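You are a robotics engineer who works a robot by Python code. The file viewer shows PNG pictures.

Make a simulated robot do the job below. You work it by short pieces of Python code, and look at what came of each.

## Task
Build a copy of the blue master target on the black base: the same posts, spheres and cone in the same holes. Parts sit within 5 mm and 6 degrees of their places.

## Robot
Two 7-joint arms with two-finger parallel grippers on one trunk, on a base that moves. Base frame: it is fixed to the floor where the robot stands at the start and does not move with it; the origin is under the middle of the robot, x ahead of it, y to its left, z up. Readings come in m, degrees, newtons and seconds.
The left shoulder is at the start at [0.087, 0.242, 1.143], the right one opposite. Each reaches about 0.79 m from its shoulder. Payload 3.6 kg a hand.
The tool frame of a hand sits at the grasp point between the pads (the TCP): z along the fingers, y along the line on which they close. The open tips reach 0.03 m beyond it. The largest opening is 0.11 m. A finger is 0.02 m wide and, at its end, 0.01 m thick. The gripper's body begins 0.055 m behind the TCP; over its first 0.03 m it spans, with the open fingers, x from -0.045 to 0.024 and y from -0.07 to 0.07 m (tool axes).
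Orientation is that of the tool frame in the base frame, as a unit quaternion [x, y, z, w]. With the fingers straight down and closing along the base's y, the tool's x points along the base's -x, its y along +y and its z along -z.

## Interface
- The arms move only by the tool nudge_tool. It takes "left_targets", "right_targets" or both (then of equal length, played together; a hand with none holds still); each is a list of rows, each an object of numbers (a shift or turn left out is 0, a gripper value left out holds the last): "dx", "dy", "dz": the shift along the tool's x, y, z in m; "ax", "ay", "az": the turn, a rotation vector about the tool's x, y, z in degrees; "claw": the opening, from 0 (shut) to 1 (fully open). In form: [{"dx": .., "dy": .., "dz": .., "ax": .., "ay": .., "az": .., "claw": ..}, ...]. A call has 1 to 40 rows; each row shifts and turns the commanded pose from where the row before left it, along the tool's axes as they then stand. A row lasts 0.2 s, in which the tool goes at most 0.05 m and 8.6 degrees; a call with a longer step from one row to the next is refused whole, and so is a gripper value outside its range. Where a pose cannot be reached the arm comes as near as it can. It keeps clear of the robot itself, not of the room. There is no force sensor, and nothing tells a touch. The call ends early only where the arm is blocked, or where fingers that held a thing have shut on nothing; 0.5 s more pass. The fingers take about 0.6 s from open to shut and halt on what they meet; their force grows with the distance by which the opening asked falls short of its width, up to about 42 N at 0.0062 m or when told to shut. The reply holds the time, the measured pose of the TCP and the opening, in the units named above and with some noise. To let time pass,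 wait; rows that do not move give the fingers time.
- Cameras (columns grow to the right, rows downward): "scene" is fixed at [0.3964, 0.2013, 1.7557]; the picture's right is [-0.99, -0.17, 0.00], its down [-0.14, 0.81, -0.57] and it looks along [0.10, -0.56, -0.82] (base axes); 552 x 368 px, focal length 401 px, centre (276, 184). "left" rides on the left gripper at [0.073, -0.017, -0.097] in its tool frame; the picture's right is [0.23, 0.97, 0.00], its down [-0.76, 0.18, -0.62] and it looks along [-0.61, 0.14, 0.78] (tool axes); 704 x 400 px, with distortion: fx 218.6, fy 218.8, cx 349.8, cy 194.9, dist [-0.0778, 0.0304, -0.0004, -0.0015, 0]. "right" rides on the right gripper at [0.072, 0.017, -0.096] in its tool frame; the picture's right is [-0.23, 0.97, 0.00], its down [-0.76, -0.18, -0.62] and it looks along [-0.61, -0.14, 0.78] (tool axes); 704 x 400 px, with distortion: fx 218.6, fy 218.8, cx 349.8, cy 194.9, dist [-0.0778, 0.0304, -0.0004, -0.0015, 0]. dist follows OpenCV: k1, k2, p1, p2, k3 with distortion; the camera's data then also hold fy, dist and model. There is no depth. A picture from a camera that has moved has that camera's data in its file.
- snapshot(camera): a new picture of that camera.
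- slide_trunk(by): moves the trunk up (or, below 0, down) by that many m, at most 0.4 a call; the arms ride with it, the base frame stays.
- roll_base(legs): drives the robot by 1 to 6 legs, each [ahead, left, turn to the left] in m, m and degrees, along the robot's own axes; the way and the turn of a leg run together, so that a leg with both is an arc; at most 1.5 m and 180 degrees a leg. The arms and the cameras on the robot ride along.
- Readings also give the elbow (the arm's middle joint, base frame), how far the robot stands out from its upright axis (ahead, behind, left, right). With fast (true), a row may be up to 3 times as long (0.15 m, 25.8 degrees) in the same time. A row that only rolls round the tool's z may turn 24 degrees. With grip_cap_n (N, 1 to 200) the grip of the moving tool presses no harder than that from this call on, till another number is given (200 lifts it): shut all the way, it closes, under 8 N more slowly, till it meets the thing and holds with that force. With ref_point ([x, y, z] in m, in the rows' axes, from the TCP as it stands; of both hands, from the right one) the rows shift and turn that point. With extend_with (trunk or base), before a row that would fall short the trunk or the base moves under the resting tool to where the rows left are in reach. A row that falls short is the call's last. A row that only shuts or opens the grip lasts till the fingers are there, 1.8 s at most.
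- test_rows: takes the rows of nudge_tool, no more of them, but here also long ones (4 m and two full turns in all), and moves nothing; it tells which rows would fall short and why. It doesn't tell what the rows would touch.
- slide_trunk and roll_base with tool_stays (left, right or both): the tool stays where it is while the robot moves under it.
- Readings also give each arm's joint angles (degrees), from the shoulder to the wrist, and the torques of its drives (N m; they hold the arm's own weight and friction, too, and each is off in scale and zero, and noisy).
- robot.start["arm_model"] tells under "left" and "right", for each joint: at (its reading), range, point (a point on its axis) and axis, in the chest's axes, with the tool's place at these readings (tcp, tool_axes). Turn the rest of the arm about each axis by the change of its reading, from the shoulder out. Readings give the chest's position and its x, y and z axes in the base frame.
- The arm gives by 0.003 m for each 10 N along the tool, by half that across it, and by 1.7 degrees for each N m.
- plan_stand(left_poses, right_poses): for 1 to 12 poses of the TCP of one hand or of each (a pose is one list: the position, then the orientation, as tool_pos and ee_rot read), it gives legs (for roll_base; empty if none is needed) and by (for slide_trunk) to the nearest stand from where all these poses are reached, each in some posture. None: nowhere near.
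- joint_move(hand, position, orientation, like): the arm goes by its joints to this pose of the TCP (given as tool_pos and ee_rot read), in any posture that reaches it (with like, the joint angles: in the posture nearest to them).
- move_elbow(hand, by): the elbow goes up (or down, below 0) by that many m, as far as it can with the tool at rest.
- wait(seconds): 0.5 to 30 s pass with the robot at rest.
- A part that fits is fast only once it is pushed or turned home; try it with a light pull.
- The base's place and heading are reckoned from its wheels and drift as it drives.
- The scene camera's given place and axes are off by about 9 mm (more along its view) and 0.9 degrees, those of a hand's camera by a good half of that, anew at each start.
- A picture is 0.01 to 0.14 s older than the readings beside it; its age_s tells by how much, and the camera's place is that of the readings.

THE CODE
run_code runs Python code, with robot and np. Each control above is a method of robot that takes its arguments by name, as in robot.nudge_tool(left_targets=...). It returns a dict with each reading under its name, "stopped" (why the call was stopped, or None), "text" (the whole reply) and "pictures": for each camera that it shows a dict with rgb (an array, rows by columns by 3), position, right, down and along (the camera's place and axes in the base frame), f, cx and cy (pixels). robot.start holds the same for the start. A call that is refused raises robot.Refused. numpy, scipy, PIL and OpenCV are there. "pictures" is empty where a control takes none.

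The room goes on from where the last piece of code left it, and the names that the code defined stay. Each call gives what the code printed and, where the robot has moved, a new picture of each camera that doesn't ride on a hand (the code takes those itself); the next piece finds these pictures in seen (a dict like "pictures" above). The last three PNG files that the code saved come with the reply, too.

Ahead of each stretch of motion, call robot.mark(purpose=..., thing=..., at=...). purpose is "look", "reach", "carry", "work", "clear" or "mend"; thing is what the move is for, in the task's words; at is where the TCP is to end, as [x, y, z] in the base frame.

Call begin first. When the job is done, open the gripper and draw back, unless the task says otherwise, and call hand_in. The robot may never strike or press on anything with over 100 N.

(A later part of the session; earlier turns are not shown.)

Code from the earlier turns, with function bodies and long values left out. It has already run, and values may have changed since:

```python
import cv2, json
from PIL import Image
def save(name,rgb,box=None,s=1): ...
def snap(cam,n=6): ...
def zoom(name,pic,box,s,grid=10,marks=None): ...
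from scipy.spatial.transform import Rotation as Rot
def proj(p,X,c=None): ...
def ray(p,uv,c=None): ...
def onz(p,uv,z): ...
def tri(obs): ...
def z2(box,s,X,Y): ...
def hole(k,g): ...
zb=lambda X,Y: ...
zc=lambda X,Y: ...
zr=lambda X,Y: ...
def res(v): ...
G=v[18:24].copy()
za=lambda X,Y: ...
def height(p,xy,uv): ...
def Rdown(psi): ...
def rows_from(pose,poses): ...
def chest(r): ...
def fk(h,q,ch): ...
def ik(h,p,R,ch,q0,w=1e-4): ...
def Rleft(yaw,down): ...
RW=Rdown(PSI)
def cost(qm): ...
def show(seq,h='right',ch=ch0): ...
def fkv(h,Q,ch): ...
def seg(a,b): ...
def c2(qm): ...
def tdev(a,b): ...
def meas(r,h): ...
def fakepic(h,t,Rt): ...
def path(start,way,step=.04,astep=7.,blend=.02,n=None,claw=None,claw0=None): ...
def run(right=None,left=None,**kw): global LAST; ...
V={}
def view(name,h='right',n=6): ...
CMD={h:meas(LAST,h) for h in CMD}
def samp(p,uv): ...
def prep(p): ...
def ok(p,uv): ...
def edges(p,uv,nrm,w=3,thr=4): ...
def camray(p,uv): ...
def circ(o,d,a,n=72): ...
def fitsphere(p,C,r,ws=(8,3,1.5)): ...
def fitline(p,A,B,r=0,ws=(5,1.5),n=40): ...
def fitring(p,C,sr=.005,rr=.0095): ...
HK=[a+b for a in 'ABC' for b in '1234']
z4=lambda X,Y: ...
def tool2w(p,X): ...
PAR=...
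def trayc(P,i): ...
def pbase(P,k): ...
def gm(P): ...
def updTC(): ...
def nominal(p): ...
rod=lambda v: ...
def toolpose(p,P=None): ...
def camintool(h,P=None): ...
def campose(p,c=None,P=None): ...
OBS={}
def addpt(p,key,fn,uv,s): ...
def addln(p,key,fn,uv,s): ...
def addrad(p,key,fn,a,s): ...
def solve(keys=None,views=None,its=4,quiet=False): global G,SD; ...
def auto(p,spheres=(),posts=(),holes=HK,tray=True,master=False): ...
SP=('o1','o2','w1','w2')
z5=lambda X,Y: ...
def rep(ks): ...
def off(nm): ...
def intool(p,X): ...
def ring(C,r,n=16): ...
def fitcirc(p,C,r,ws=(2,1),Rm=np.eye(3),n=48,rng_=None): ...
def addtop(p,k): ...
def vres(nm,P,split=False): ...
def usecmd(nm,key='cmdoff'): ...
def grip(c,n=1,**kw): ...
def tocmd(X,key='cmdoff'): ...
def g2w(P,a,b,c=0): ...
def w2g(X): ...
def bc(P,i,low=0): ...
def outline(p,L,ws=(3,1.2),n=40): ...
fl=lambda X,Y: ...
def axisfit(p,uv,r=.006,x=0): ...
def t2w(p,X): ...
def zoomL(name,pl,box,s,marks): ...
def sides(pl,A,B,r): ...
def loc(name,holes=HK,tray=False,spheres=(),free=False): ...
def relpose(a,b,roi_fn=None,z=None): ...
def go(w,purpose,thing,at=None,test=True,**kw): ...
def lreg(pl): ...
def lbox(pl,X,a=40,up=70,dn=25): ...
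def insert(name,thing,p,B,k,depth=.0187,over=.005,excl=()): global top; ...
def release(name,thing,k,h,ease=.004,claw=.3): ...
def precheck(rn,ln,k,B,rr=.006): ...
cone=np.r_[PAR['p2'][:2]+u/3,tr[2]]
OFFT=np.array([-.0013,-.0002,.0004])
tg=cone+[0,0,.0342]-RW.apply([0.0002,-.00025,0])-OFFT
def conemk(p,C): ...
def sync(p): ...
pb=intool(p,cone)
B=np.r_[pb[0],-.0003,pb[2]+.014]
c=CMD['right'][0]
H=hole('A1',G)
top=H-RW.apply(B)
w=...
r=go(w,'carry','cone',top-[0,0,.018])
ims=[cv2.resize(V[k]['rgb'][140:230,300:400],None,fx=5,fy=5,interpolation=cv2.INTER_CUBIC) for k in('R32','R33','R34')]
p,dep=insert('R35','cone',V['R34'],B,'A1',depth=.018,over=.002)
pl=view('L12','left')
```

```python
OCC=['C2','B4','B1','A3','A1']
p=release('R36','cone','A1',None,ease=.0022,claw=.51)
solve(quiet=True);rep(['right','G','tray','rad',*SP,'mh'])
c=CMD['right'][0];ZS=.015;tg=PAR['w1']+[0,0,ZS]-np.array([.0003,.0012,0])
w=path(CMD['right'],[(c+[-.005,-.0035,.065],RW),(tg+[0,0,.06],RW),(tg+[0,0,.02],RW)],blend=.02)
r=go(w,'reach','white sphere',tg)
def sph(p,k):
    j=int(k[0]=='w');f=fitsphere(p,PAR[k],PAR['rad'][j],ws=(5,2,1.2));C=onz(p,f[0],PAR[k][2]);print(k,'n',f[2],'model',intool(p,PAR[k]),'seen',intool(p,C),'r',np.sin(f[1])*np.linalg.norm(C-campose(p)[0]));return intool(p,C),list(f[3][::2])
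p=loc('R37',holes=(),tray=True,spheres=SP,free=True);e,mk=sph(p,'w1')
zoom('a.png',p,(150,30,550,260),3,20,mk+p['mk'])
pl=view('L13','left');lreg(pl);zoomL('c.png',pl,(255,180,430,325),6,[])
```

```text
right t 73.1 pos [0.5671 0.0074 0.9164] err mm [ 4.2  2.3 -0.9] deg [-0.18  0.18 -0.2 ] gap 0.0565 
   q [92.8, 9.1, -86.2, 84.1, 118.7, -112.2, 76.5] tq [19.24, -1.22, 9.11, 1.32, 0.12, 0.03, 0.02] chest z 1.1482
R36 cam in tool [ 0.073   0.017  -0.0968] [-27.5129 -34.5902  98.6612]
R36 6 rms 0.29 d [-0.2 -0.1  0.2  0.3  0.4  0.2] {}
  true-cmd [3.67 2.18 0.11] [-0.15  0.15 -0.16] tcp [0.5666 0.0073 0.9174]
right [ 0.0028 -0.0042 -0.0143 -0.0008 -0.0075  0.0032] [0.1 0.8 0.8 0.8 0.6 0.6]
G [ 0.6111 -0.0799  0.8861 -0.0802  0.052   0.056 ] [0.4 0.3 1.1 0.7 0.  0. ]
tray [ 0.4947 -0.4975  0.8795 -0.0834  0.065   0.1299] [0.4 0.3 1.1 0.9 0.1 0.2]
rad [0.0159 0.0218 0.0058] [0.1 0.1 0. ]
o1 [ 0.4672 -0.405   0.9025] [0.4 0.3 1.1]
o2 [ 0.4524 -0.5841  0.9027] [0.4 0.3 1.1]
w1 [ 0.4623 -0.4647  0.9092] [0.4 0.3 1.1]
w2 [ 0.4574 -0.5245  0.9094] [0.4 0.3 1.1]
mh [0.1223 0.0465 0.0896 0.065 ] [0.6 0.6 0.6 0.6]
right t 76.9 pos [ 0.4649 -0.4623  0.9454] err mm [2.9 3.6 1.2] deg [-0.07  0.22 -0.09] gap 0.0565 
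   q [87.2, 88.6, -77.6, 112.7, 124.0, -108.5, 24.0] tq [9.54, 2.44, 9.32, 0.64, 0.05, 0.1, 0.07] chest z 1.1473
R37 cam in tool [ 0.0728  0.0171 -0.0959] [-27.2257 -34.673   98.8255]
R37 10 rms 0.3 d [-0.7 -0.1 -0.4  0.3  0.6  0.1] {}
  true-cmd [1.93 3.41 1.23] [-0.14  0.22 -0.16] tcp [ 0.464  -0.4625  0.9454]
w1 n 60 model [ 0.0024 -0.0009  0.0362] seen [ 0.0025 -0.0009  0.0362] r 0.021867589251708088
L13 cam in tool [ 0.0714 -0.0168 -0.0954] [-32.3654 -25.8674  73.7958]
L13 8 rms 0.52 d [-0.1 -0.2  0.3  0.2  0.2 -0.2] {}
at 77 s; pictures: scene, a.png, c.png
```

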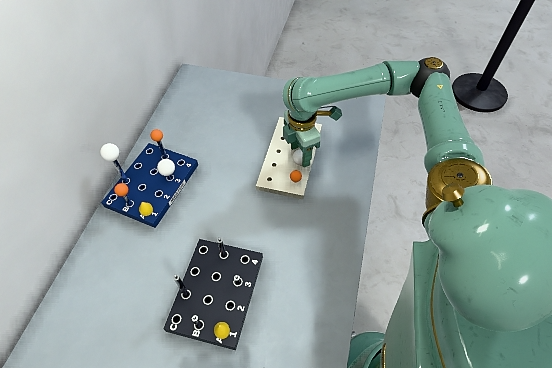

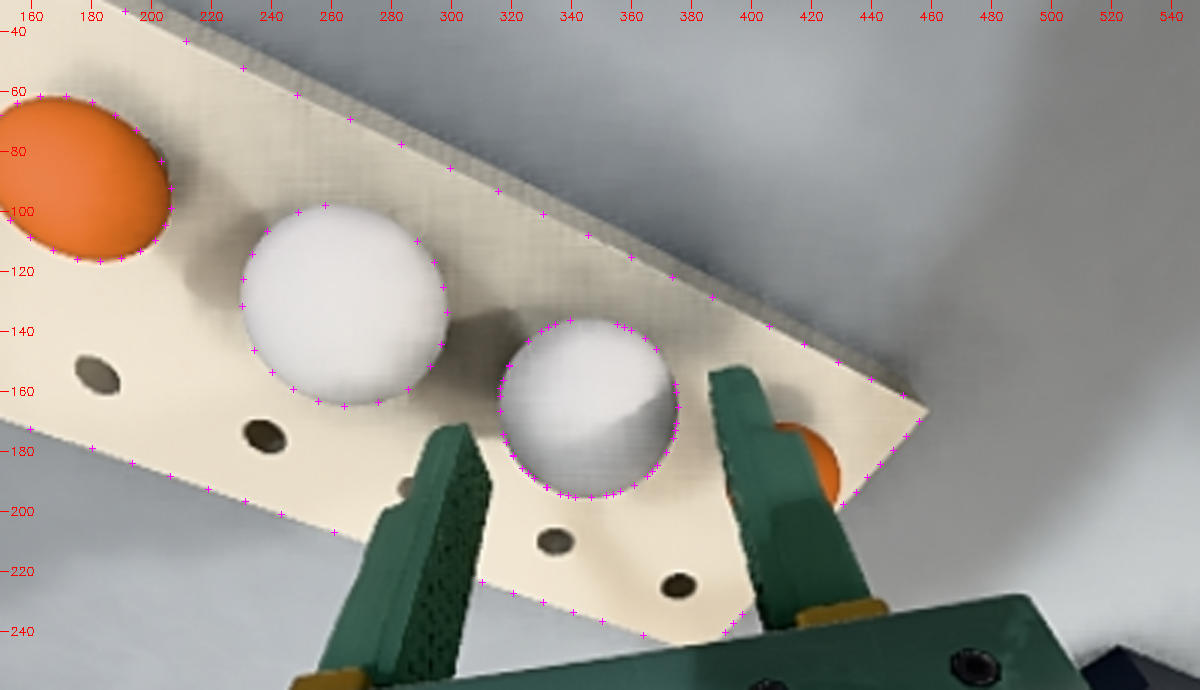

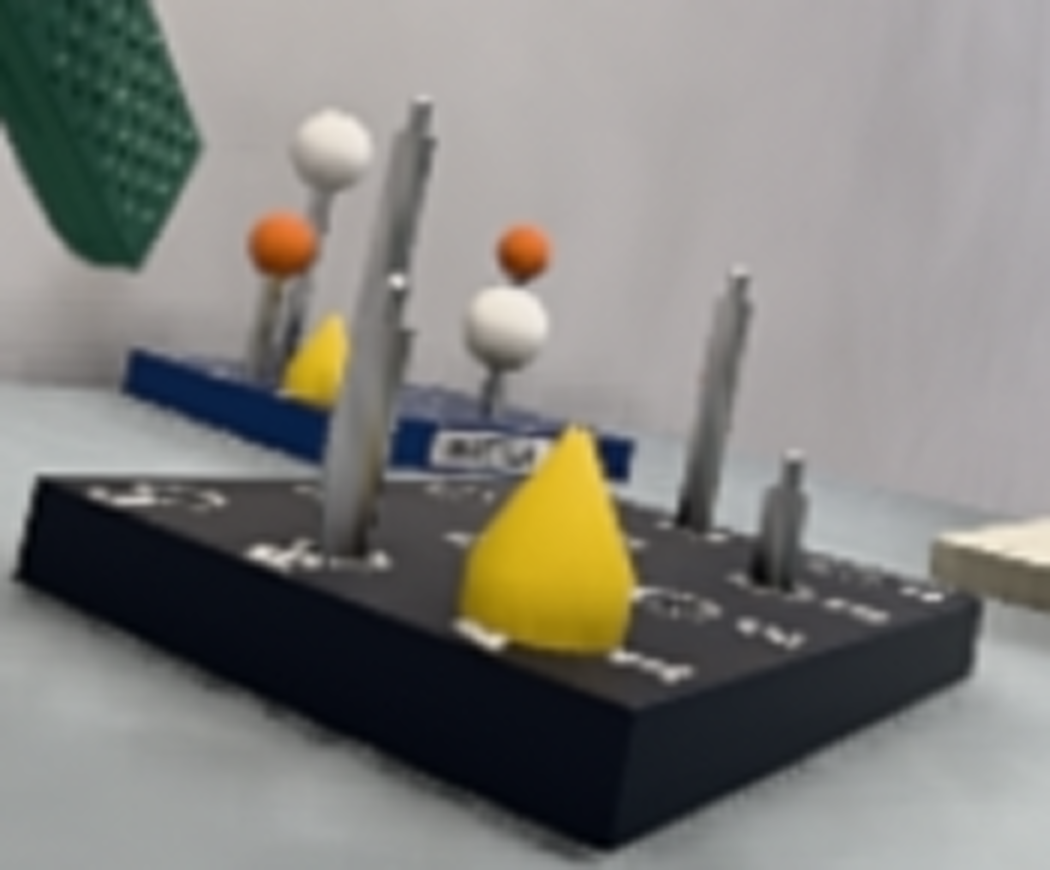

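```python
def takesphere(name,thing,k,e):
    c=CMD['right'][0];d=RW.apply(e-np.array([0,-.00025,ZS]));tg=c+d;r_=PAR['rad'][int(k[0]=='w')]
    w=[(c+d*[.8,.8,.35],RW,None),(c+d*[1,1,.8],RW,None),(tg,RW,None),(tg,RW,0)]
    r=go(w,'reach',thing,test=False);assert abs(r['right_finger_gap']-2*r_+.001)<.004
    p=loc(name,holes=(),tray=True,spheres=[s for s in LEFTS if s!=k],free=True);return p,sph(p,k)[0]
LEFTS=list(SP)
p,E=takesphere('R38','white sphere','w1',e);LEFTS.remove('w1')
HS={'A3':.025,'B1':.05,'B4':.075,'C2':.1}
def seat(k,j):return hole(k,G)+[0,0,HS[k]+(.0215 if j else .015)]
c=CMD['right'][0];o_,a_=off('R38');OFF=o_+np.cross(np.radians(a_),seat('A3',1)-c)*[1,1,.5];print(OFF)
st=seat('A3',1)-RW.apply(E)-OFF
w=[(c+[0,0,.003],RW,None)]+path(CMD['right'],[(c+[0,0,.058],RW),(st+[0,0,.042],RW),(st+[0,0,.019],RW)],blend=.022)
print(np.array([x[0] for x in w]))
r=go(w,'carry','white sphere',st)
def inhand(p,j,E):
    r_=PAR['rad'][j];C=t2w(p,E);f=fitsphere(p,C,r_,ws=(3,2,1.2))
    if f is None:return E,[]
    X=intool(p,onz(p,f[0],C[2]));print('in hand',X,'n',f[2],'r',np.sin(f[1])*np.linalg.norm(C-campose(p)[0]));return X,list(f[3][::2])
def precheck2(rn,ln,k,j,E):
    p=loc(rn,holes=[x for x in HK if x not in OCC],free=True);mk=outline(p,[((i,0),(i+1,0)) for i in range(4)],ws=(2,1));solve(['d'+rn],[rn]);X,m=inhand(p,j,E)
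    pin=hole(k,G)+[0,0,HS[k]+.012];print('pin in tool',intool(p,pin),'off',off(rn))
    pl=view(ln,'left');lreg(pl);C=t2w(p,X);o=campose(pl)[0];d=C-o
    zoom('b.png',p,(250,90,450,250),6,10,mk+m+p['mk']+list(proj(p,ring(hole(k,G),.0094,12))))
    zoomL('c.png',pl,lbox(pl,pin,40,50,30),12,list(proj(pl,circ(o,d/np.linalg.norm(d),np.arcsin(PAR['rad'][j]/np.linalg.norm(d)),24)))+sides(pl,pin-[0,0,.012],pin,.003)+sides(pl,hole(k,G),pin-[0,0,.012],.006))
    return p,pl,X
p,pl,X=precheck2('R39','L14','A3',1,E)
```

```text
right t 78.8 pos [ 0.462  -0.4664  0.9238] err mm [1.6 1.5 0.9] deg [-0.07  0.22 -0.09] gap 0.0412 
   q [84.7, 89.0, -79.0, 112.5, 120.2, -103.5, 21.2] tq [9.4, 2.15, 9.7, 0.23, 0.15, -0.03, 0.08] chest z 1.1473
R38 cam in tool [ 0.0716  0.0184 -0.0969] [-27.377  -34.6049  98.8571]
R38 10 rms 0.38 d [-0.1  0.7 -0.  -0.1  0.8  0.4] {}
  true-cmd [1.33 2.88 1.63] [-0.1   0.24 -0.14] tcp [ 0.4617 -0.465   0.9246]
w1 n 45 model [-0.0007 -0.0001  0.0154] seen [-0.0003 -0.0001  0.0154] r 0.021940001273080854
[0.0022 0.0027 0.0011]
[[ 0.4604 -0.4679  0.9259]
 [ 0.4604 -0.4679  0.9369]
 [ 0.4605 -0.4674  0.9647]
 [ 0.4684 -0.4371  0.9816]
 [ 0.4784 -0.3986  0.9825]
 [ 0.4884 -0.3601  0.9833]
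 [ 0.4985 -0.3216  0.9841]
 [ 0.5085 -0.283   0.985 ]
 [ 0.5185 -0.2445  0.9858]
 [ 0.5286 -0.206   0.9867]
 [ 0.5386 -0.1675  0.9875]
 [ 0.5486 -0.129   0.9884]
 [ 0.5544 -0.1066  0.9798]
 [ 0.5545 -0.1064  0.9659]]
right t 82.0 pos [ 0.5556 -0.1032  0.9681] err mm [1.1 3.2 2.2] deg [-0.07  0.22 -0.2 ] gap 0.0412 
   q [97.6, 28.8, -83.4, 101.0, 128.1, -117.7, 76.8] tq [18.33, -0.08, 10.31, 0.85, 0.03, 0.1, -0.04] chest z 1.1478
R39 cam in tool [ 0.0716  0.0165 -0.095 ] [-27.3479 -34.4737  98.7413]
R39 1 rms 0.02 d [-0.1 -0.3  0.  -0.1  0.  -0. ] {}
  true-cmd [1.28 3.05 2.25] [-0.11  0.24 -0.2 ] tcp [ 0.5557 -0.1034  0.9681]
R39 5 rms 0.98 d [ 0.3 -0.3 -0.3  1.1 -0.6 -1.1] {}
in hand [-0.0004 -0.0001  0.0154] n 43 r 0.022059263180519602
pin in tool [-0.0008 -0.0008  0.0447] off (array([0.0016, 0.003 , 0.0019]), array([-0.0411,  0.2052, -0.2598]))
L14 cam in tool [ 0.0727 -0.0174 -0.0971] [-32.4961 -25.8332  73.7113]
L14 8 rms 0.49 d [ 0.1 -0.2  0.1  0.2  0.2  0. ] {}
at 82 s; pictures: scene, b.png, c.png
```

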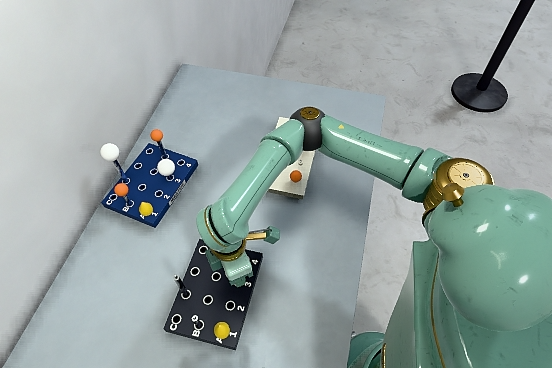

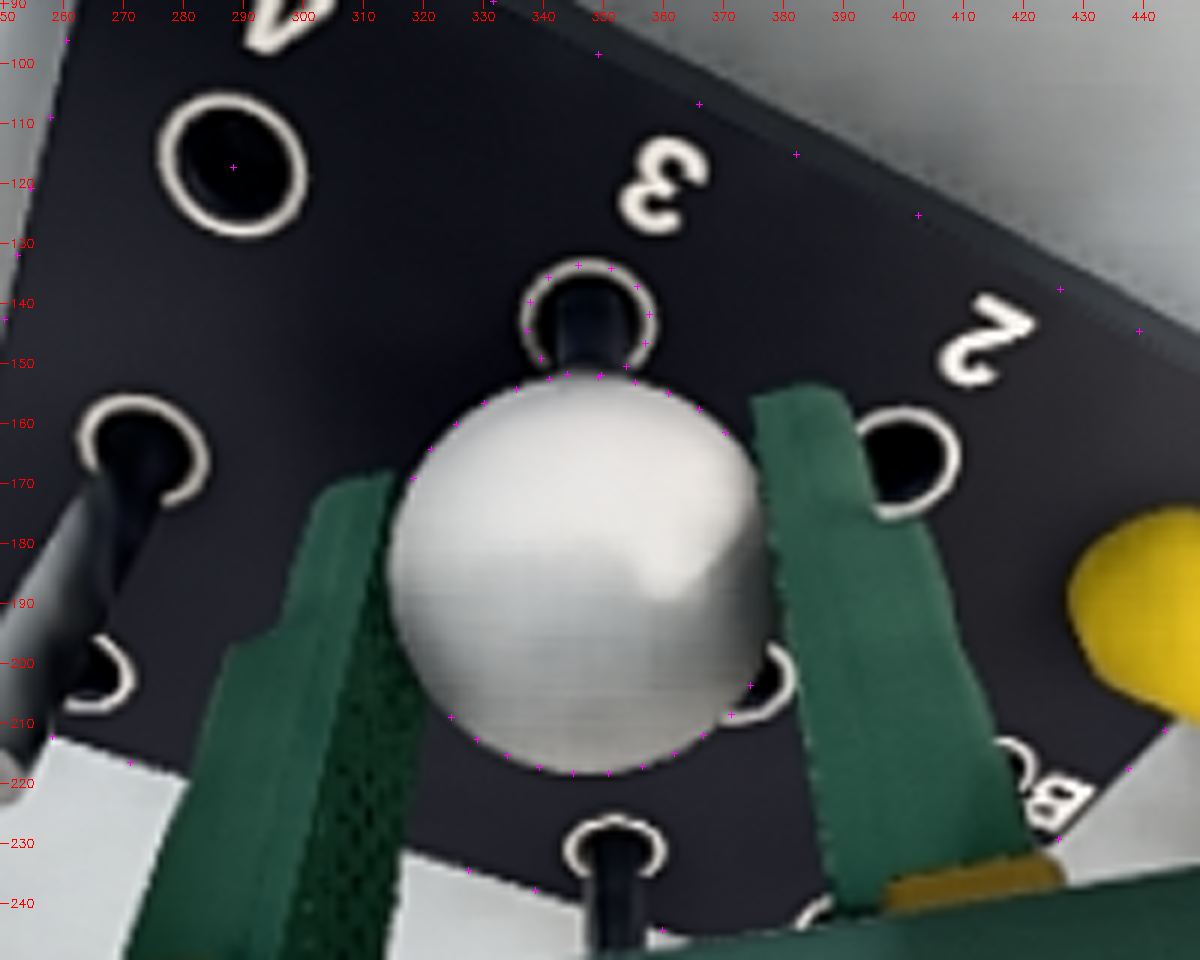

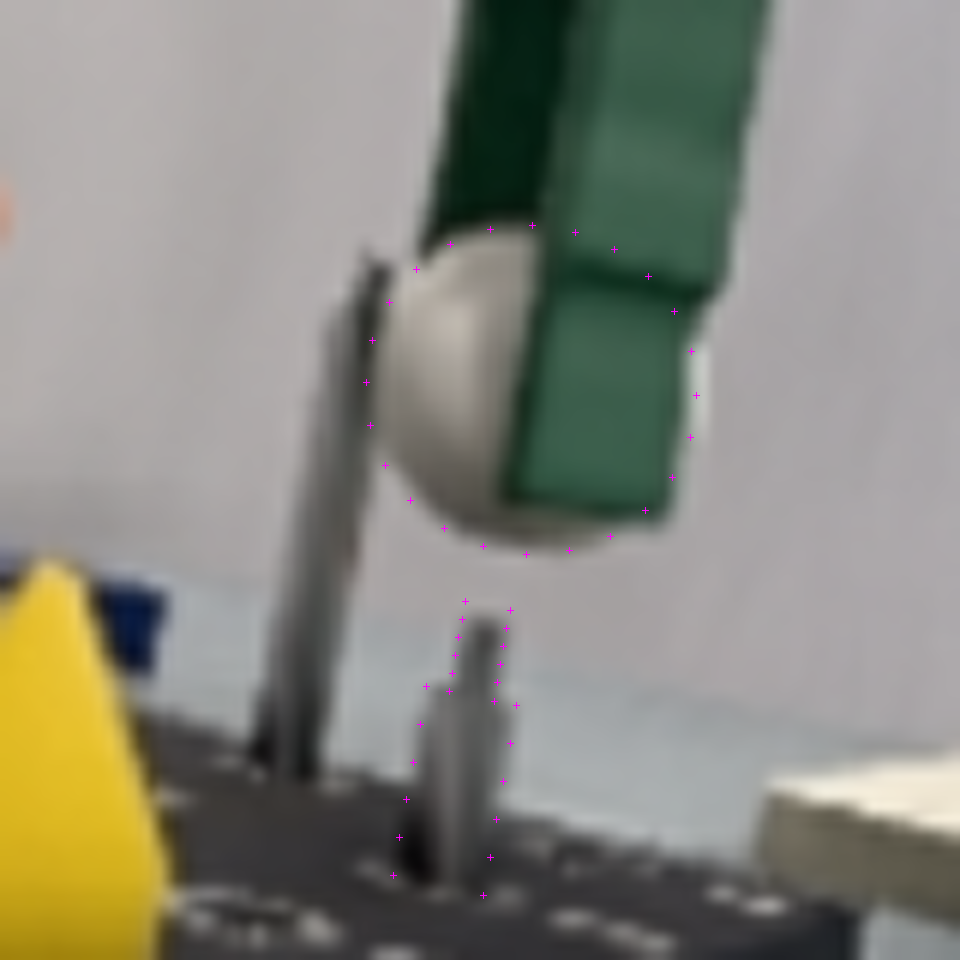

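```python
def rect(pl,C,w=.04,h=.045,n=640):
    o=campose(pl)[0];d=C-o;d[2]=0;d/=np.linalg.norm(d);u=np.array([d[1],-d[0],0]);a=np.linspace(-w,w,n);b=np.linspace(h,-h,int(n*h/w))
    X=C+a[None,:,None]*u+b[:,None,None]*np.array([0,0,1.]);return samp(pl,proj(pl,X)),a,b,u
pin=hole('A3',G)+[0,0,.037];I,a,b,u=rect(pl,pin+[0,0,.01]);prep(V['L13']);I0=rect(V['L13'],pin+[0,0,.01])[0]
gain=np.median(I[50:250,-80:],(0,1))/np.median(I0[50:250,-80:],(0,1));D=np.clip(128+5*(I-I0*gain),0,255)
J=np.clip((I-np.median(I[50:250,-80:],(0,1)))*3+128,0,255)
C=t2w(p,X);cx=((C-pin)@u+.04)*8000;cy=(.045-(C[2]-pin[2]-.01))*8000;print('pred offset mm',(C-pin)@u*1e3,u,RW.inv().apply(u))
out=[]
for im in(J,D):
    im=np.ascontiguousarray(im.astype(np.uint8));cv2.circle(im,(int(cx),int(cy)),176,(255,0,255),1);cv2.line(im,(320,0),(320,720),(255,0,0),1);out.append(im)
Image.fromarray(np.concatenate(out,1)).save('a.png')
```

```text
pred offset mm 0.5198350111522557 [-0.9555 -0.2949  0.    ] [0.9519 0.3065 0.    ]
at 82 s; pictures: a.png
```

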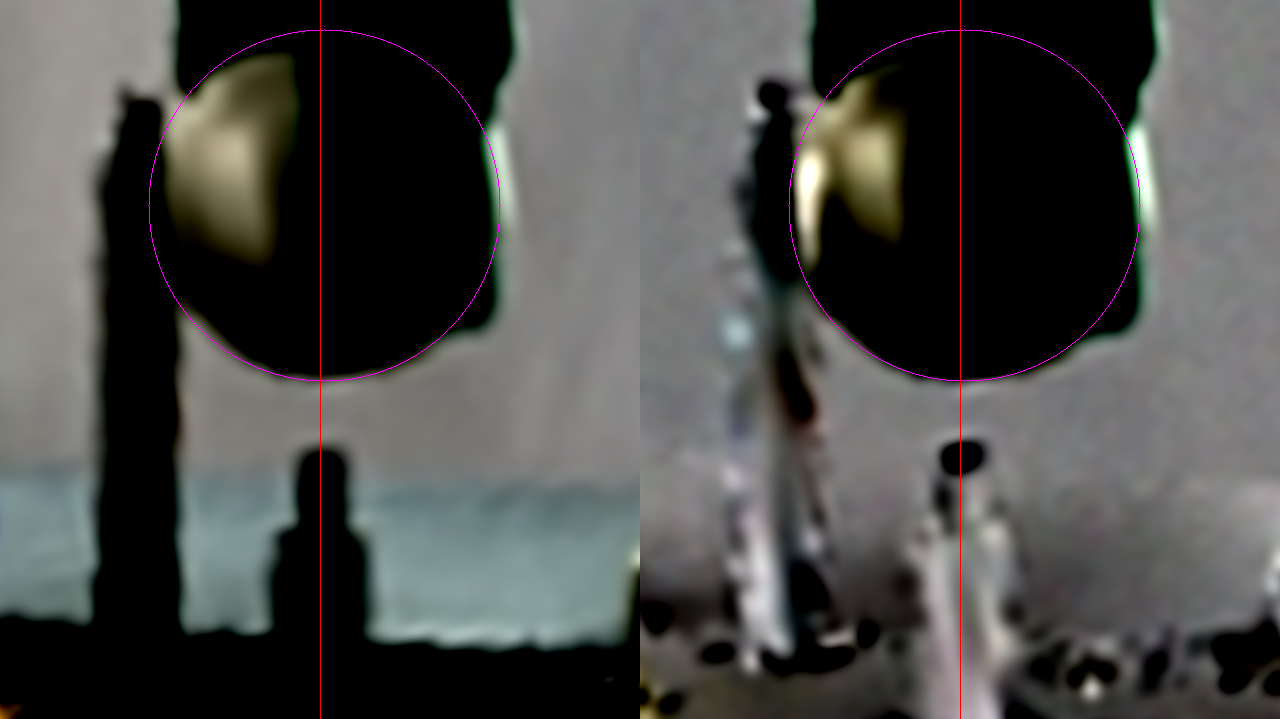

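```python
def loc2(rn):
    p=loc(rn,holes=[x for x in HK if x not in OCC],free=True);p['mk']+=outline(p,[((i,0),(i+1,0)) for i in range(4)],ws=(2,1));solve(['d'+rn],[rn]);OBS.pop(rn);return p
def mount(n1,n2,thing,p,X,k,j,extra=np.zeros(3)):
    global st
    S=seat(k,j);st=CMD['right'][0]+S-t2w(p,X)+extra;z0=off(p['name'])[0][2]
    r=go([(st+[0,0,z],RW,None) for z in(.014,.011,.008,.005)],'carry',thing,st,test=False)
    q=loc2(n1);Y=inhand(q,j,X)[0];e=t2w(q,X)-S;dz=off(n1)[0][2]-z0;print('sphere - seat mm',np.round(e*1e3,1),'give',dz)
    if dz>.002 or np.linalg.norm(Y-X)>.001:return q,False
    r=go([(st+[0,0,z],RW,None) for z in(.001,-.002,-.004)],'work',thing,st,test=False)
    q=loc2(n2);Y=inhand(q,j,X)[0];e=t2w(q,X)-S;dz=off(n2)[0][2]-z0;print('sphere - seat mm',np.round(e*1e3,1),'give',dz);q['give']=dz
    return q,abs(e[2])<.0015 and np.linalg.norm(Y-X)<.001
p,good=mount('R40','R41','white sphere',V['R39'],X,'A3',1,-.00035*u);print(good)
pl=view('L15','left');lreg(pl);zoomL('c.png',pl,lbox(pl,pin,40,50,30),10,[])
```

```text
right t 83.1 pos [ 0.5577 -0.1039  0.9523] err mm [2.2 2.8 1.2] deg [-0.1   0.33 -0.2 ] gap 0.0412 
   q [95.4, 28.9, -83.5, 100.7, 125.3, -116.5, 75.5] tq [19.39, 0.01, 10.09, 0.43, 0.19, 0.0, -0.05] chest z 1.1478
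R40 cam in tool [ 0.073   0.0161 -0.0948] [-27.4736 -34.516   98.6903]
R40 1 rms 0.0 d [-0. -0. -0. -0.  0. -0.] {}
  true-cmd [2.08 2.46 1.15] [-0.1   0.31 -0.18] tcp [ 0.5575 -0.1043  0.9522]
R40 4 rms 0.92 d [ 0.4 -0.2 -0.6  1.5  0.1 -0.8] {}
in hand [-0.0004 -0.0001  0.0154] n 39 r 0.022053211394175657
sphere - seat mm [ 1.2 -0.6  3.6] give -0.0013593077756658412
right t 84.0 pos [ 0.5582 -0.103   0.9478] err mm [2.7 3.7 5.7] deg [-0.21  0.29 -0.2 ] gap 0.0412 
   q [94.8, 28.8, -83.6, 100.4, 124.5, -116.2, 75.2] tq [13.36, -0.77, 5.25, -0.27, -0.33, 0.2, -0.06] chest z 1.1473
R41 cam in tool [ 0.0742  0.0162 -0.0945] [-27.4408 -34.5318  98.6963]
R41 1 rms 0.02 d [-0.3 -0.3 -0.1 -0.   0.  -0. ] {}
  true-cmd [1.95 2.86 5.51] [-0.22  0.28 -0.18] tcp [ 0.5574 -0.1039  0.9476]
R41 4 rms 0.75 d [-0.2 -0.3  0.   1.4  0.2  0.4] {}
in hand [-0.0003 -0.0001  0.0154] n 37 r 0.02204188763817073
sphere - seat mm [ 0.7 -0.1 -0.3] give 0.0036687814964614374
True
L15 cam in tool [ 0.0724 -0.0165 -0.0969] [-32.5411 -25.9017  73.8512]
L15 8 rms 0.47 d [-0.3 -0.2  0.3  0.3  0.1 -0.5] {}
at 84 s; pictures: scene, c.png
```

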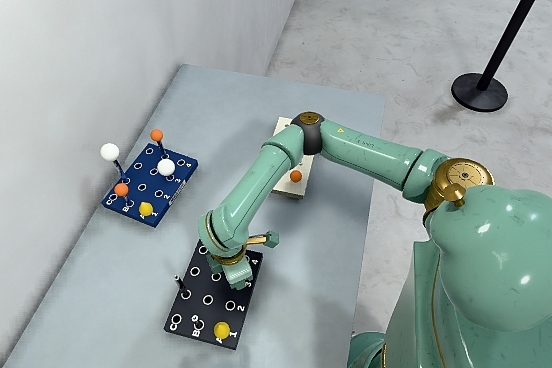

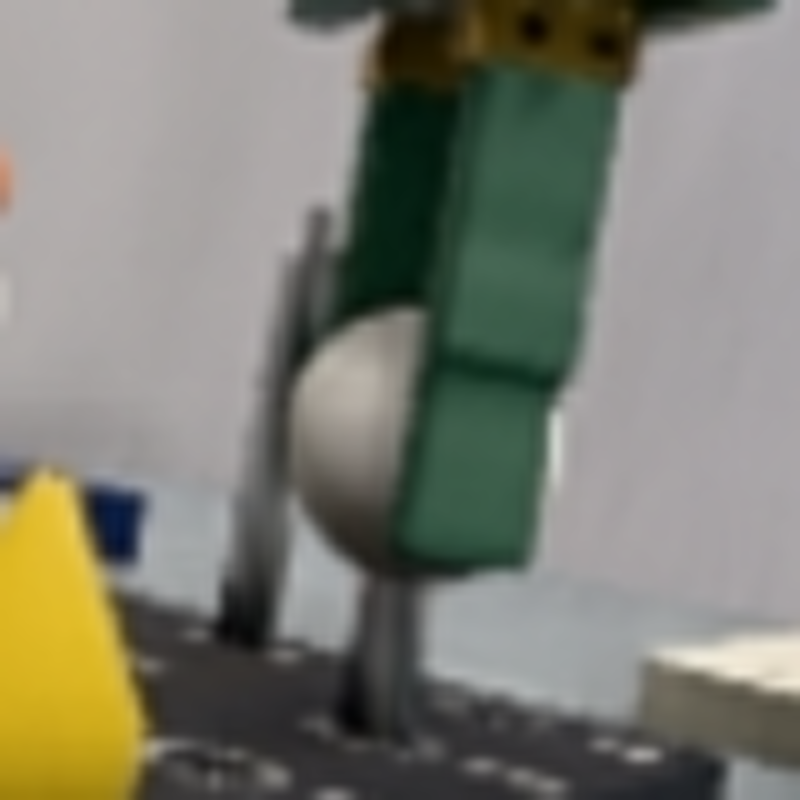

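```python
def tosphere(rn,thing,k,prev,up=.058,via=(),claw0=.51,claw=.51):
    c=CMD['right'][0];o_,a_=off(prev);OFF=o_+np.cross(np.radians(a_),PAR[k]-c)*[.6,.6,.3];tg=PAR[k]+[0,0,ZS]-OFF
    w=path(CMD['right'],[(c+[-.008,-.0056,up],RW),*[(v,RW) for v in via],(tg+[0,0,.058],RW),(tg+[0,0,.02],RW)],blend=.02)
    w=[(a,b,claw0+(claw-claw0)*np.clip((i-3)/3,0,1)) for i,(a,b,_) in enumerate(w)]
    r=go(w,'reach',thing,tg);p=loc(rn,holes=(),tray=True,spheres=LEFTS,free=True);e,mk=sph(p,k)
    zoom('a.png',p,(150,30,550,260),3,20,mk+p['mk']);return p,e
p=release('R42','white sphere','A3',None,ease=.0035,claw=.51);print(inhand(p,1,X)[0],intool(p,seat('A3',1)))
p,e=tosphere('R43','orange sphere','o1','R42',claw=.42)
pl=view('L16','left');lreg(pl);zoomL('c.png',pl,(255,180,430,325),6,[])
```

```text
right t 85.0 pos [ 0.5586 -0.1029  0.9449] err mm [ 3.1  3.8 -0.7] deg [-0.21  0.29 -0.2 ] gap 0.0563 
   q [94.8, 28.7, -83.7, 100.4, 124.4, -116.1, 75.1] tq [18.88, -0.75, 9.61, 0.69, 0.16, 0.03, -0.02] chest z 1.1478
R42 cam in tool [ 0.0735  0.0168 -0.0975] [-27.5279 -34.5529  98.799 ]
R42 2 rms 0.22 d [ 0.1 -0.6  0.5 -0.4  0.1  0.9] {}
  true-cmd [2.84 3.03 0.87] [-0.2   0.28 -0.17] tcp [ 0.5583 -0.1037  0.9464]
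in hand [-0.0002  0.0008  0.0154] n 55 r 0.02234835171752185
[-0.0002  0.0008  0.0154] [0.0009 0.0007 0.0138]
right t 87.8 pos [ 0.4665 -0.4061  0.9375] err mm [1.4 2.  1.3] deg [-0.07  0.22  0.02] gap 0.0465 
   q [85.7, 83.5, -77.0, 118.9, 122.5, -108.6, 35.1] tq [10.18, 1.93, 9.05, 0.78, 0.03, 0.07, 0.07] chest z 1.1482
R43 cam in tool [ 0.0711  0.015  -0.0967] [-27.4415 -34.4728  98.8313]
R43 10 rms 0.5 d [ 0.3  0.2 -0.1  0.8  0.5  0.1] {}
  true-cmd [2.52 1.96 1.92] [-0.01  0.27 -0.01] tcp [ 0.4676 -0.4062  0.9381]
o1 n 71 model [-0.0005  0.001   0.0356] seen [-0.0005  0.001   0.0356] r 0.01596015995788925
L16 cam in tool [ 0.0741 -0.0157 -0.0964] [-32.4471 -25.8629  73.7331]
L16 8 rms 0.47 d [-0.1 -0.1  0.2  0.1  0.1 -0.2] {}
at 88 s; pictures: scene, a.png, c.png
```

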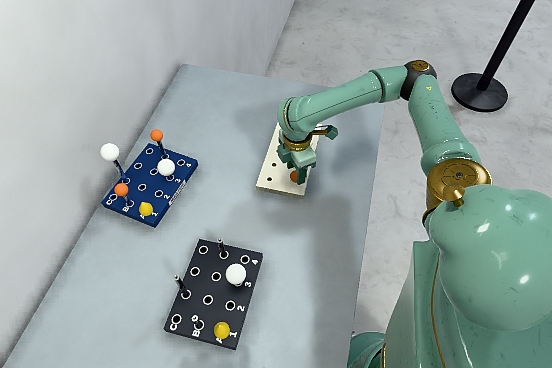

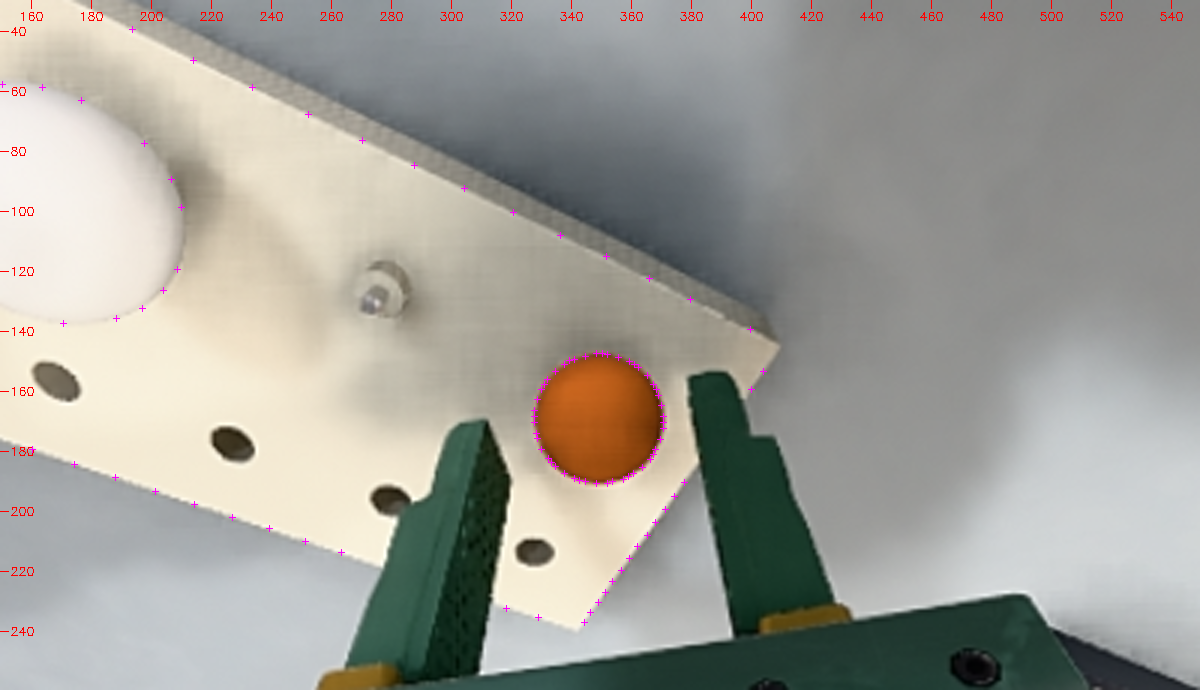

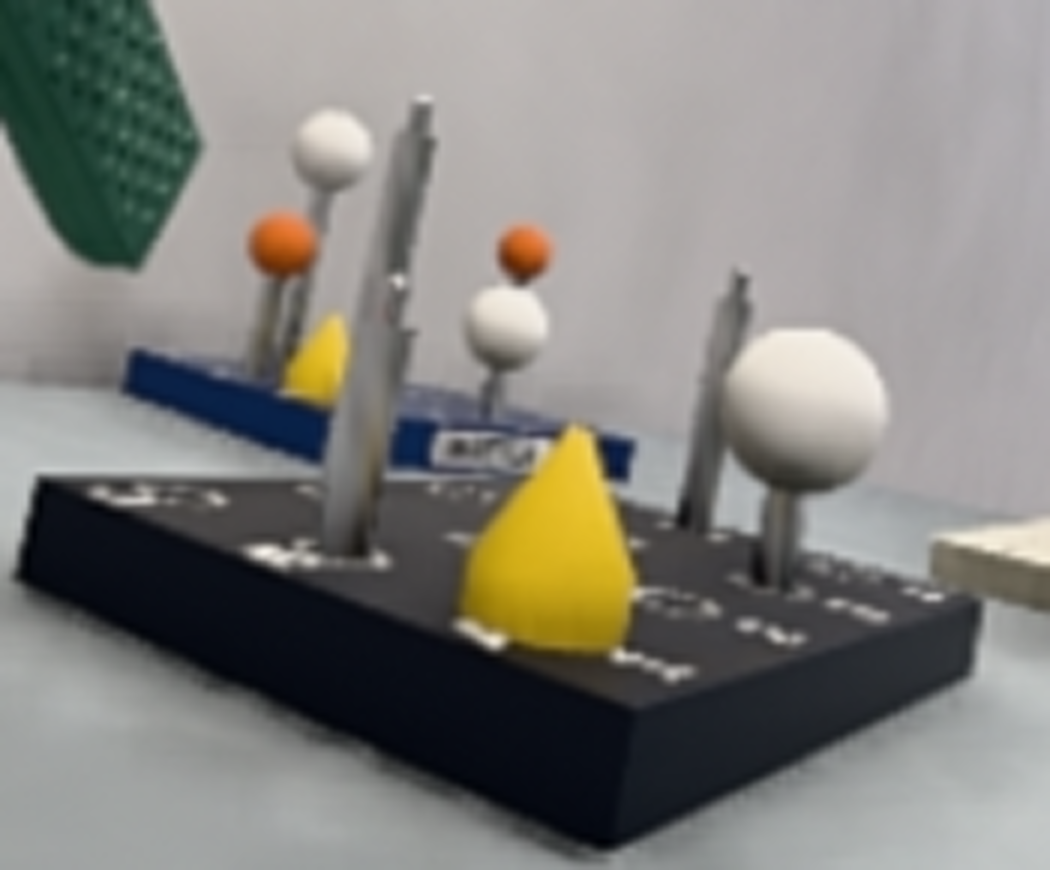

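```python
def carrysphere(thing,k,j,E,prev,lift,via,zhi):
    c=CMD['right'][0];o_,a_=off(prev);OFF=o_+np.cross(np.radians(a_),seat(k,j)-c)*[.6,.6,.3];st=seat(k,j)-RW.apply(E)-OFF
    w=[(c+[0,0,.003],RW,None)]+path(CMD['right'],[(c+[0,0,lift],RW),*[(v,RW) for v in via],(st+[0,0,zhi],RW),(st+[0,0,.018],RW)],blend=.022)
    print(np.array([x[0] for x in w])[-8:]);return go(w,'carry',thing,st)
def sideview(p,pl,X,k,j):
    pin=hole(k,G)+[0,0,HS[k]+.01];I,a,b,u=rect(pl,pin+[0,0,.01]);C=t2w(p,X);cx=((C-pin)@u+.04)*8000;cy=(.045-(C[2]-pin[2]-.01))*8000;print('pred offset mm',(C-pin)@u*1e3,u,RW.inv().apply(u))
    im=np.ascontiguousarray(np.clip(I,0,255).astype(np.uint8));im2=im.copy();cv2.circle(im,(int(cx),int(cy)),int([16,22][j]*8),(255,0,255),1)
    for x in(296,344):cv2.line(im,(x,440),(x,520),(255,0,0),1)
    Image.fromarray(np.concatenate([im,im2],1)).save('c.png');return u
p,E=takesphere('R44','orange sphere','o1',e);LEFTS.remove('o1')
r=carrysphere('orange sphere','B1',0,E,'R44',.045,[[.535,-.22,1.012]],.045)
p,pl,X=precheck2('R45','L17','B1',0,E);u=sideview(p,pl,X,'B1',0)
```

```text
right t 89.2 pos [ 0.467  -0.4049  0.9176] err mm [2.2 1.9 2. ] deg [ 0.04  0.25 -0.2 ] gap 0.0299 
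   q [82.9, 83.1, -78.0, 118.7, 118.2, -104.2, 33.4] tq [10.43, 2.55, 9.12, 0.81, 0.08, 0.05, 0.02] chest z 1.1482
R44 cam in tool [ 0.0723  0.0171 -0.0939] [-27.5082 -34.7503  98.5418]
R44 5 rms 0.47 d [0.5 0.2 0.  0.2 0.8 0.7] {}
  true-cmd [2.68 2.3  1.65] [ 0.03  0.17 -0.1 ] tcp [ 0.4675 -0.4045  0.9173]
o1 n 41 model [ 0.0005 -0.0003  0.0147] seen [-0.0005 -0.0002  0.0147] r 0.016143386895797064
[[ 0.5435 -0.1961  1.0117]
 [ 0.5564 -0.16    1.0113]
 [ 0.5693 -0.1239  1.0108]
 [ 0.5822 -0.0878  1.0104]
 [ 0.5951 -0.0518  1.0099]
 [ 0.608  -0.0157  1.0095]
 [ 0.6141  0.0016  0.9957]
 [ 0.6141  0.0016  0.9823]]
right t 92.9 pos [0.6177 0.0057 0.9826] err mm [3.6 4.1 0.3] deg [ 0.07  0.14 -0.09] gap 0.0299 
   q [99.7, 4.8, -82.2, 69.0, 127.0, -119.6, 69.6] tq [20.57, 0.07, 9.04, 1.27, 0.06, 0.07, 0.0] chest z 1.1477
R45 cam in tool [ 0.0711  0.0167 -0.097 ] [-27.2618 -34.5145  98.6787]
R45 5 rms 0.29 d [-0.1 -0.5  0.2 -0.1 -0.1  0.6] {}
  true-cmd [3.88 3.93 1.39] [-0.02  0.15 -0.04] tcp [0.618  0.0055 0.9836]
R45 9 rms 0.35 d [-0.1 -0.4  0.2 -0.6 -0.4  0.9] {}
in hand [-0.0005 -0.0003  0.0147] n 35 r 0.016105969746648734
pin in tool [ 0.001  -0.0013  0.0355] off (array([0.0038, 0.004 , 0.0014]), array([-0.0421,  0.1322, -0.0223]))
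L17 cam in tool [ 0.0741 -0.0158 -0.0964] [-32.4579 -25.8765  73.7241]
L17 8 rms 0.45 d [ 0.1 -0.1  0.2 -0.1  0.2 -0. ] {}
pred offset mm -1.5824595196087485 [-0.8167 -0.577   0.    ] [ 1.     -0.0042  0.    ]
at 93 s; pictures: scene, b.png, c.png
```

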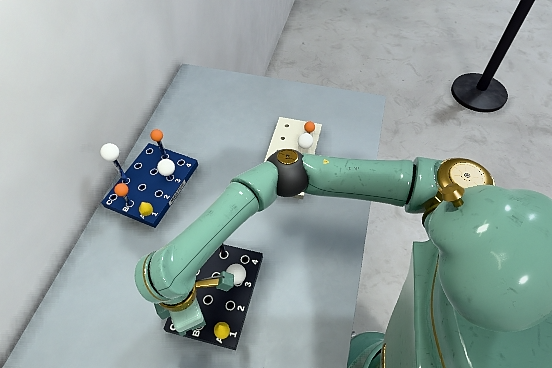

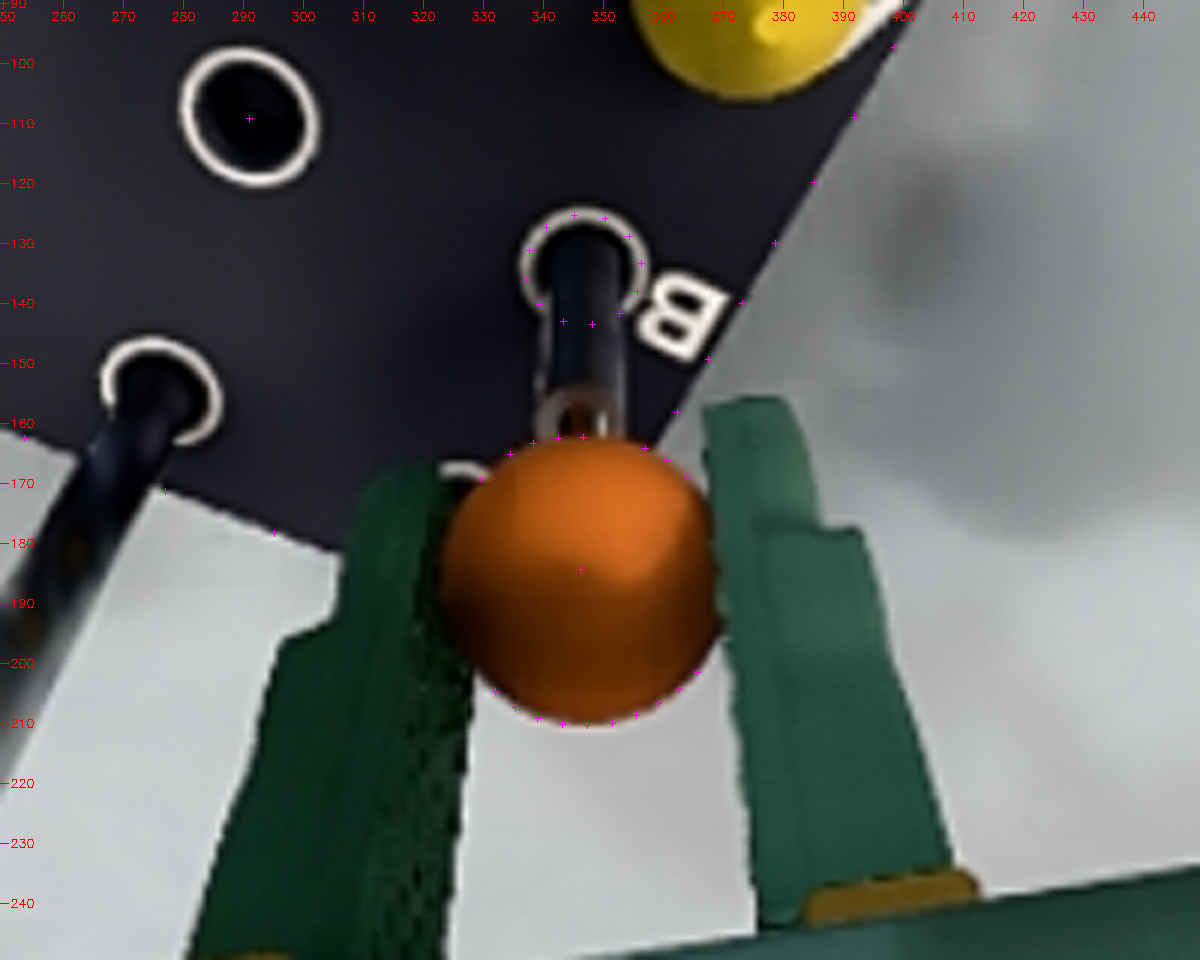

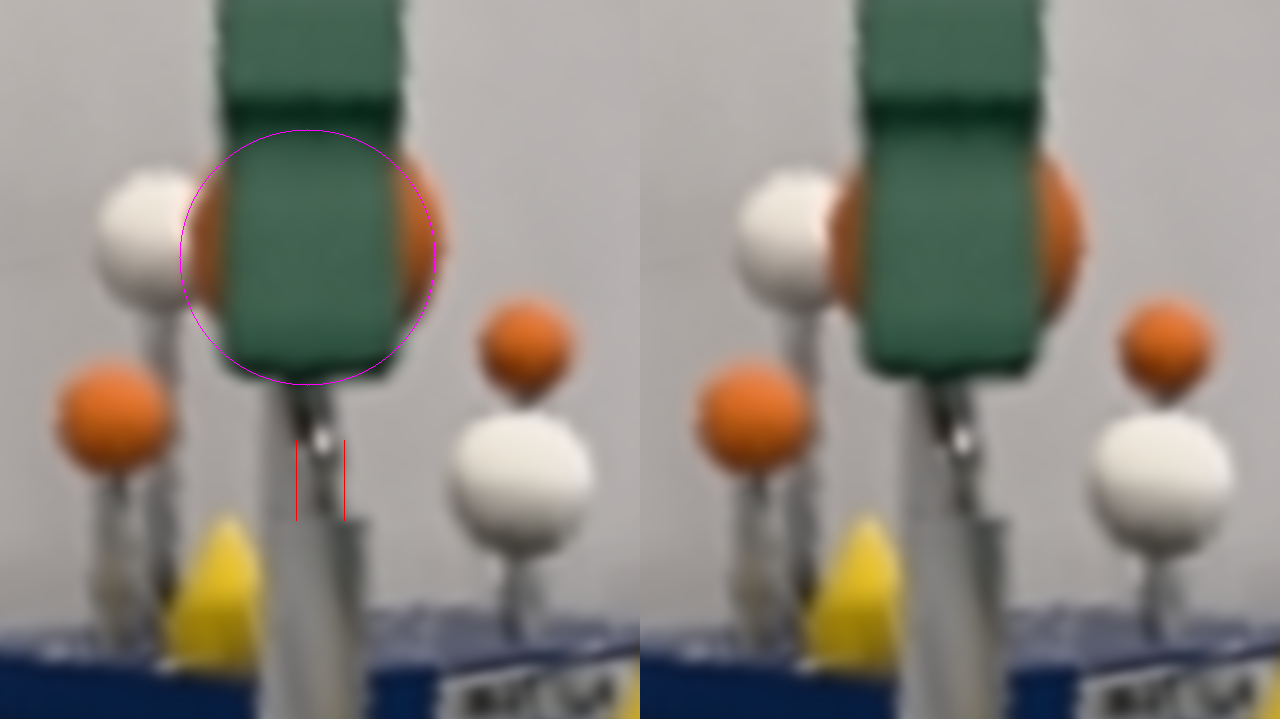

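```python
def alongray(X,z):o=camintool('right')[0];return o+(X-o)*(z-o[2])/(X[2]-o[2])
X=alongray(X,.0133);print(X)
p,good=mount('R46','R47','orange sphere',V['R45'],X,'B1',0);print(good)
pl=view('L18','left');lreg(pl);u=sideview(p,pl,X,'B1',0)
```

```text
[ 0.0005 -0.0001  0.0133]
right t 93.9 pos [0.6169 0.0031 0.9689] err mm [2.5 2.9 0.9] deg [-0.03  0.11 -0.09] gap 0.0299 
   q [98.0, 5.3, -82.4, 69.7, 124.9, -118.2, 68.9] tq [20.55, -0.19, 8.75, 1.39, 0.02, 0.08, 0.04] chest z 1.1476
R46 cam in tool [ 0.0713  0.0159 -0.0955] [-27.3562 -34.4339  98.7325]
R46 5 rms 0.3 d [ 0.6  0.1 -0.1  0.1 -0.1  0.5] {}
  true-cmd [3.59 2.98 0.93] [-0.06  0.14 -0.05] tcp [0.618  0.0032 0.969 ]
R46 9 rms 0.34 d [ 0.6  0.1  0.   0.3 -0.3  0.6] {}
in hand [ 0.0004 -0.0001  0.0133] n 38 r 0.015906679562543016
sphere - seat mm [-0.3 -1.   4.7] give -0.00030602664540135827
right t 94.7 pos [0.6167 0.0043 0.9647] err mm [2.3 4.1 5.7] deg [-0.04 -0.25 -0.2 ] gap 0.0299 
   q [97.4, 5.5, -82.5, 70.0, 123.7, -117.5, 68.7] tq [14.69, -1.04, 5.06, 0.58, 0.34, 0.12, -0.05] chest z 1.147
R47 cam in tool [ 0.0722  0.0137 -0.095 ] [-27.5786 -34.3211  98.6351]
R47 5 rms 0.32 d [ 0.2 -0.4 -0.  -0.4 -0.2  1. ] {}
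  true-cmd [3.19 2.82 5.65] [-0.01 -0.22 -0.05] tcp [0.6176 0.003  0.9647]
R47 9 rms 0.43 d [ 0.1 -0.4  0.  -0.7 -0.6  1.3] {}
in hand [ 0.0005 -0.0001  0.0133] n 38 r 0.01592188185231747
sphere - seat mm [-0.6 -1.1  0.3] give 0.004330590148515334
True
L18 cam in tool [ 0.0748 -0.017  -0.0977] [-32.4088 -25.7443  73.7811]
L18 8 rms 1.61 d [-0.3 -0.2  0.3  0.3  0.4 -0.4] {'bo((1, 0), (2, 0))': 6.0}
pred offset mm 1.151271924907659 [-0.8162 -0.5778  0.    ] [ 1.     -0.0051  0.    ]
at 95 s; pictures: scene, c.png
```

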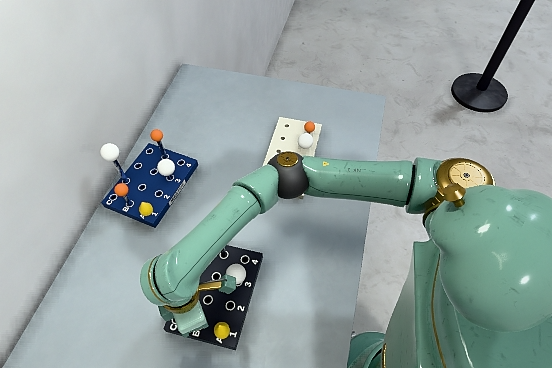

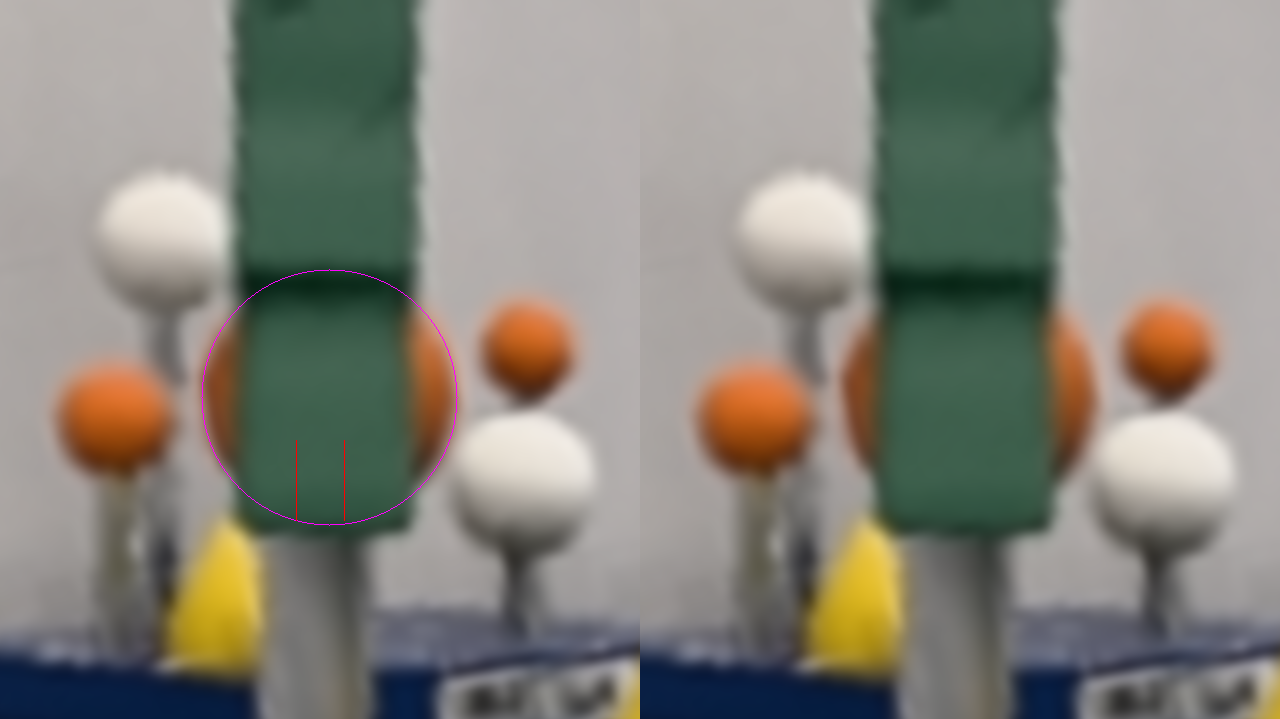

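```python
p=release('R48','orange sphere','B1',None,ease=.0042,claw=.42);print(inhand(p,0,X)[0],intool(p,seat('B1',0)))
p,e=tosphere('R49','orange sphere','o2','R48',up=.06,via=[[.555,-.2,1.018]],claw0=.42,claw=.42)
pl=view('L19','left');lreg(pl);zoomL('c.png',pl,(255,180,430,325),6,[])
```

```text
right t 95.4 pos [0.6165 0.0033 0.9617] err mm [ 2.1  3.1 -1.5] deg [-0.07 -0.14 -0.2 ] gap 0.0459 
   q [97.4, 5.6, -82.6, 70.4, 123.7, -117.4, 68.9] tq [20.94, -0.33, 8.75, 0.84, 0.17, 0.03, -0.01] chest z 1.1459
R48 cam in tool [ 0.0722  0.0163 -0.0963] [-27.486  -34.4339  98.6405]
R48 5 rms 0.33 d [ 0.7 -0.3  0.8 -0.3 -0.2  1.2] {}
  true-cmd [ 2.85  2.72 -0.15] [-0.08 -0.14 -0.07] tcp [0.6173 0.0029 0.9631]
in hand [-0.0016  0.0005  0.0133] n 63 r 0.015981176139291026
[-0.0016  0.0005  0.0133] [-0.001   0.0004  0.012 ]
right t 99.8 pos [ 0.4506 -0.5828  0.938 ] err mm [0.7 4.  0.2] deg [ 0.14 -0.07  0.02] gap 0.0459 
   q [83.3, 93.6, -76.9, 93.7, 123.3, -103.5, -2.4] tq [8.36, 3.64, 9.64, 0.35, 0.0, 0.1, 0.06] chest z 1.1463
R49 cam in tool [ 0.0711  0.017  -0.0946] [-27.2612 -34.6284  98.8657]
R49 5 rms 0.28 d [-0.5  0.1 -0.8 -0.9  0.2 -0. ] {}
  true-cmd [ 0.53  4.48 -0.75] [ 0.02 -0.08 -0.07] tcp [ 0.4505 -0.5824  0.937 ]
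o2 n 68 model [-0.0006 -0.0025  0.0343] seen [-0.0006 -0.0025  0.0343] r 0.015932900110742446
L19 cam in tool [ 0.0751 -0.017  -0.0974] [-32.5232 -25.898   73.6789]
L19 8 rms 0.56 d [-0.1 -0.2  0.3  0.2  0.1 -0.2] {}
at 100 s; pictures: scene, a.png, c.png
```

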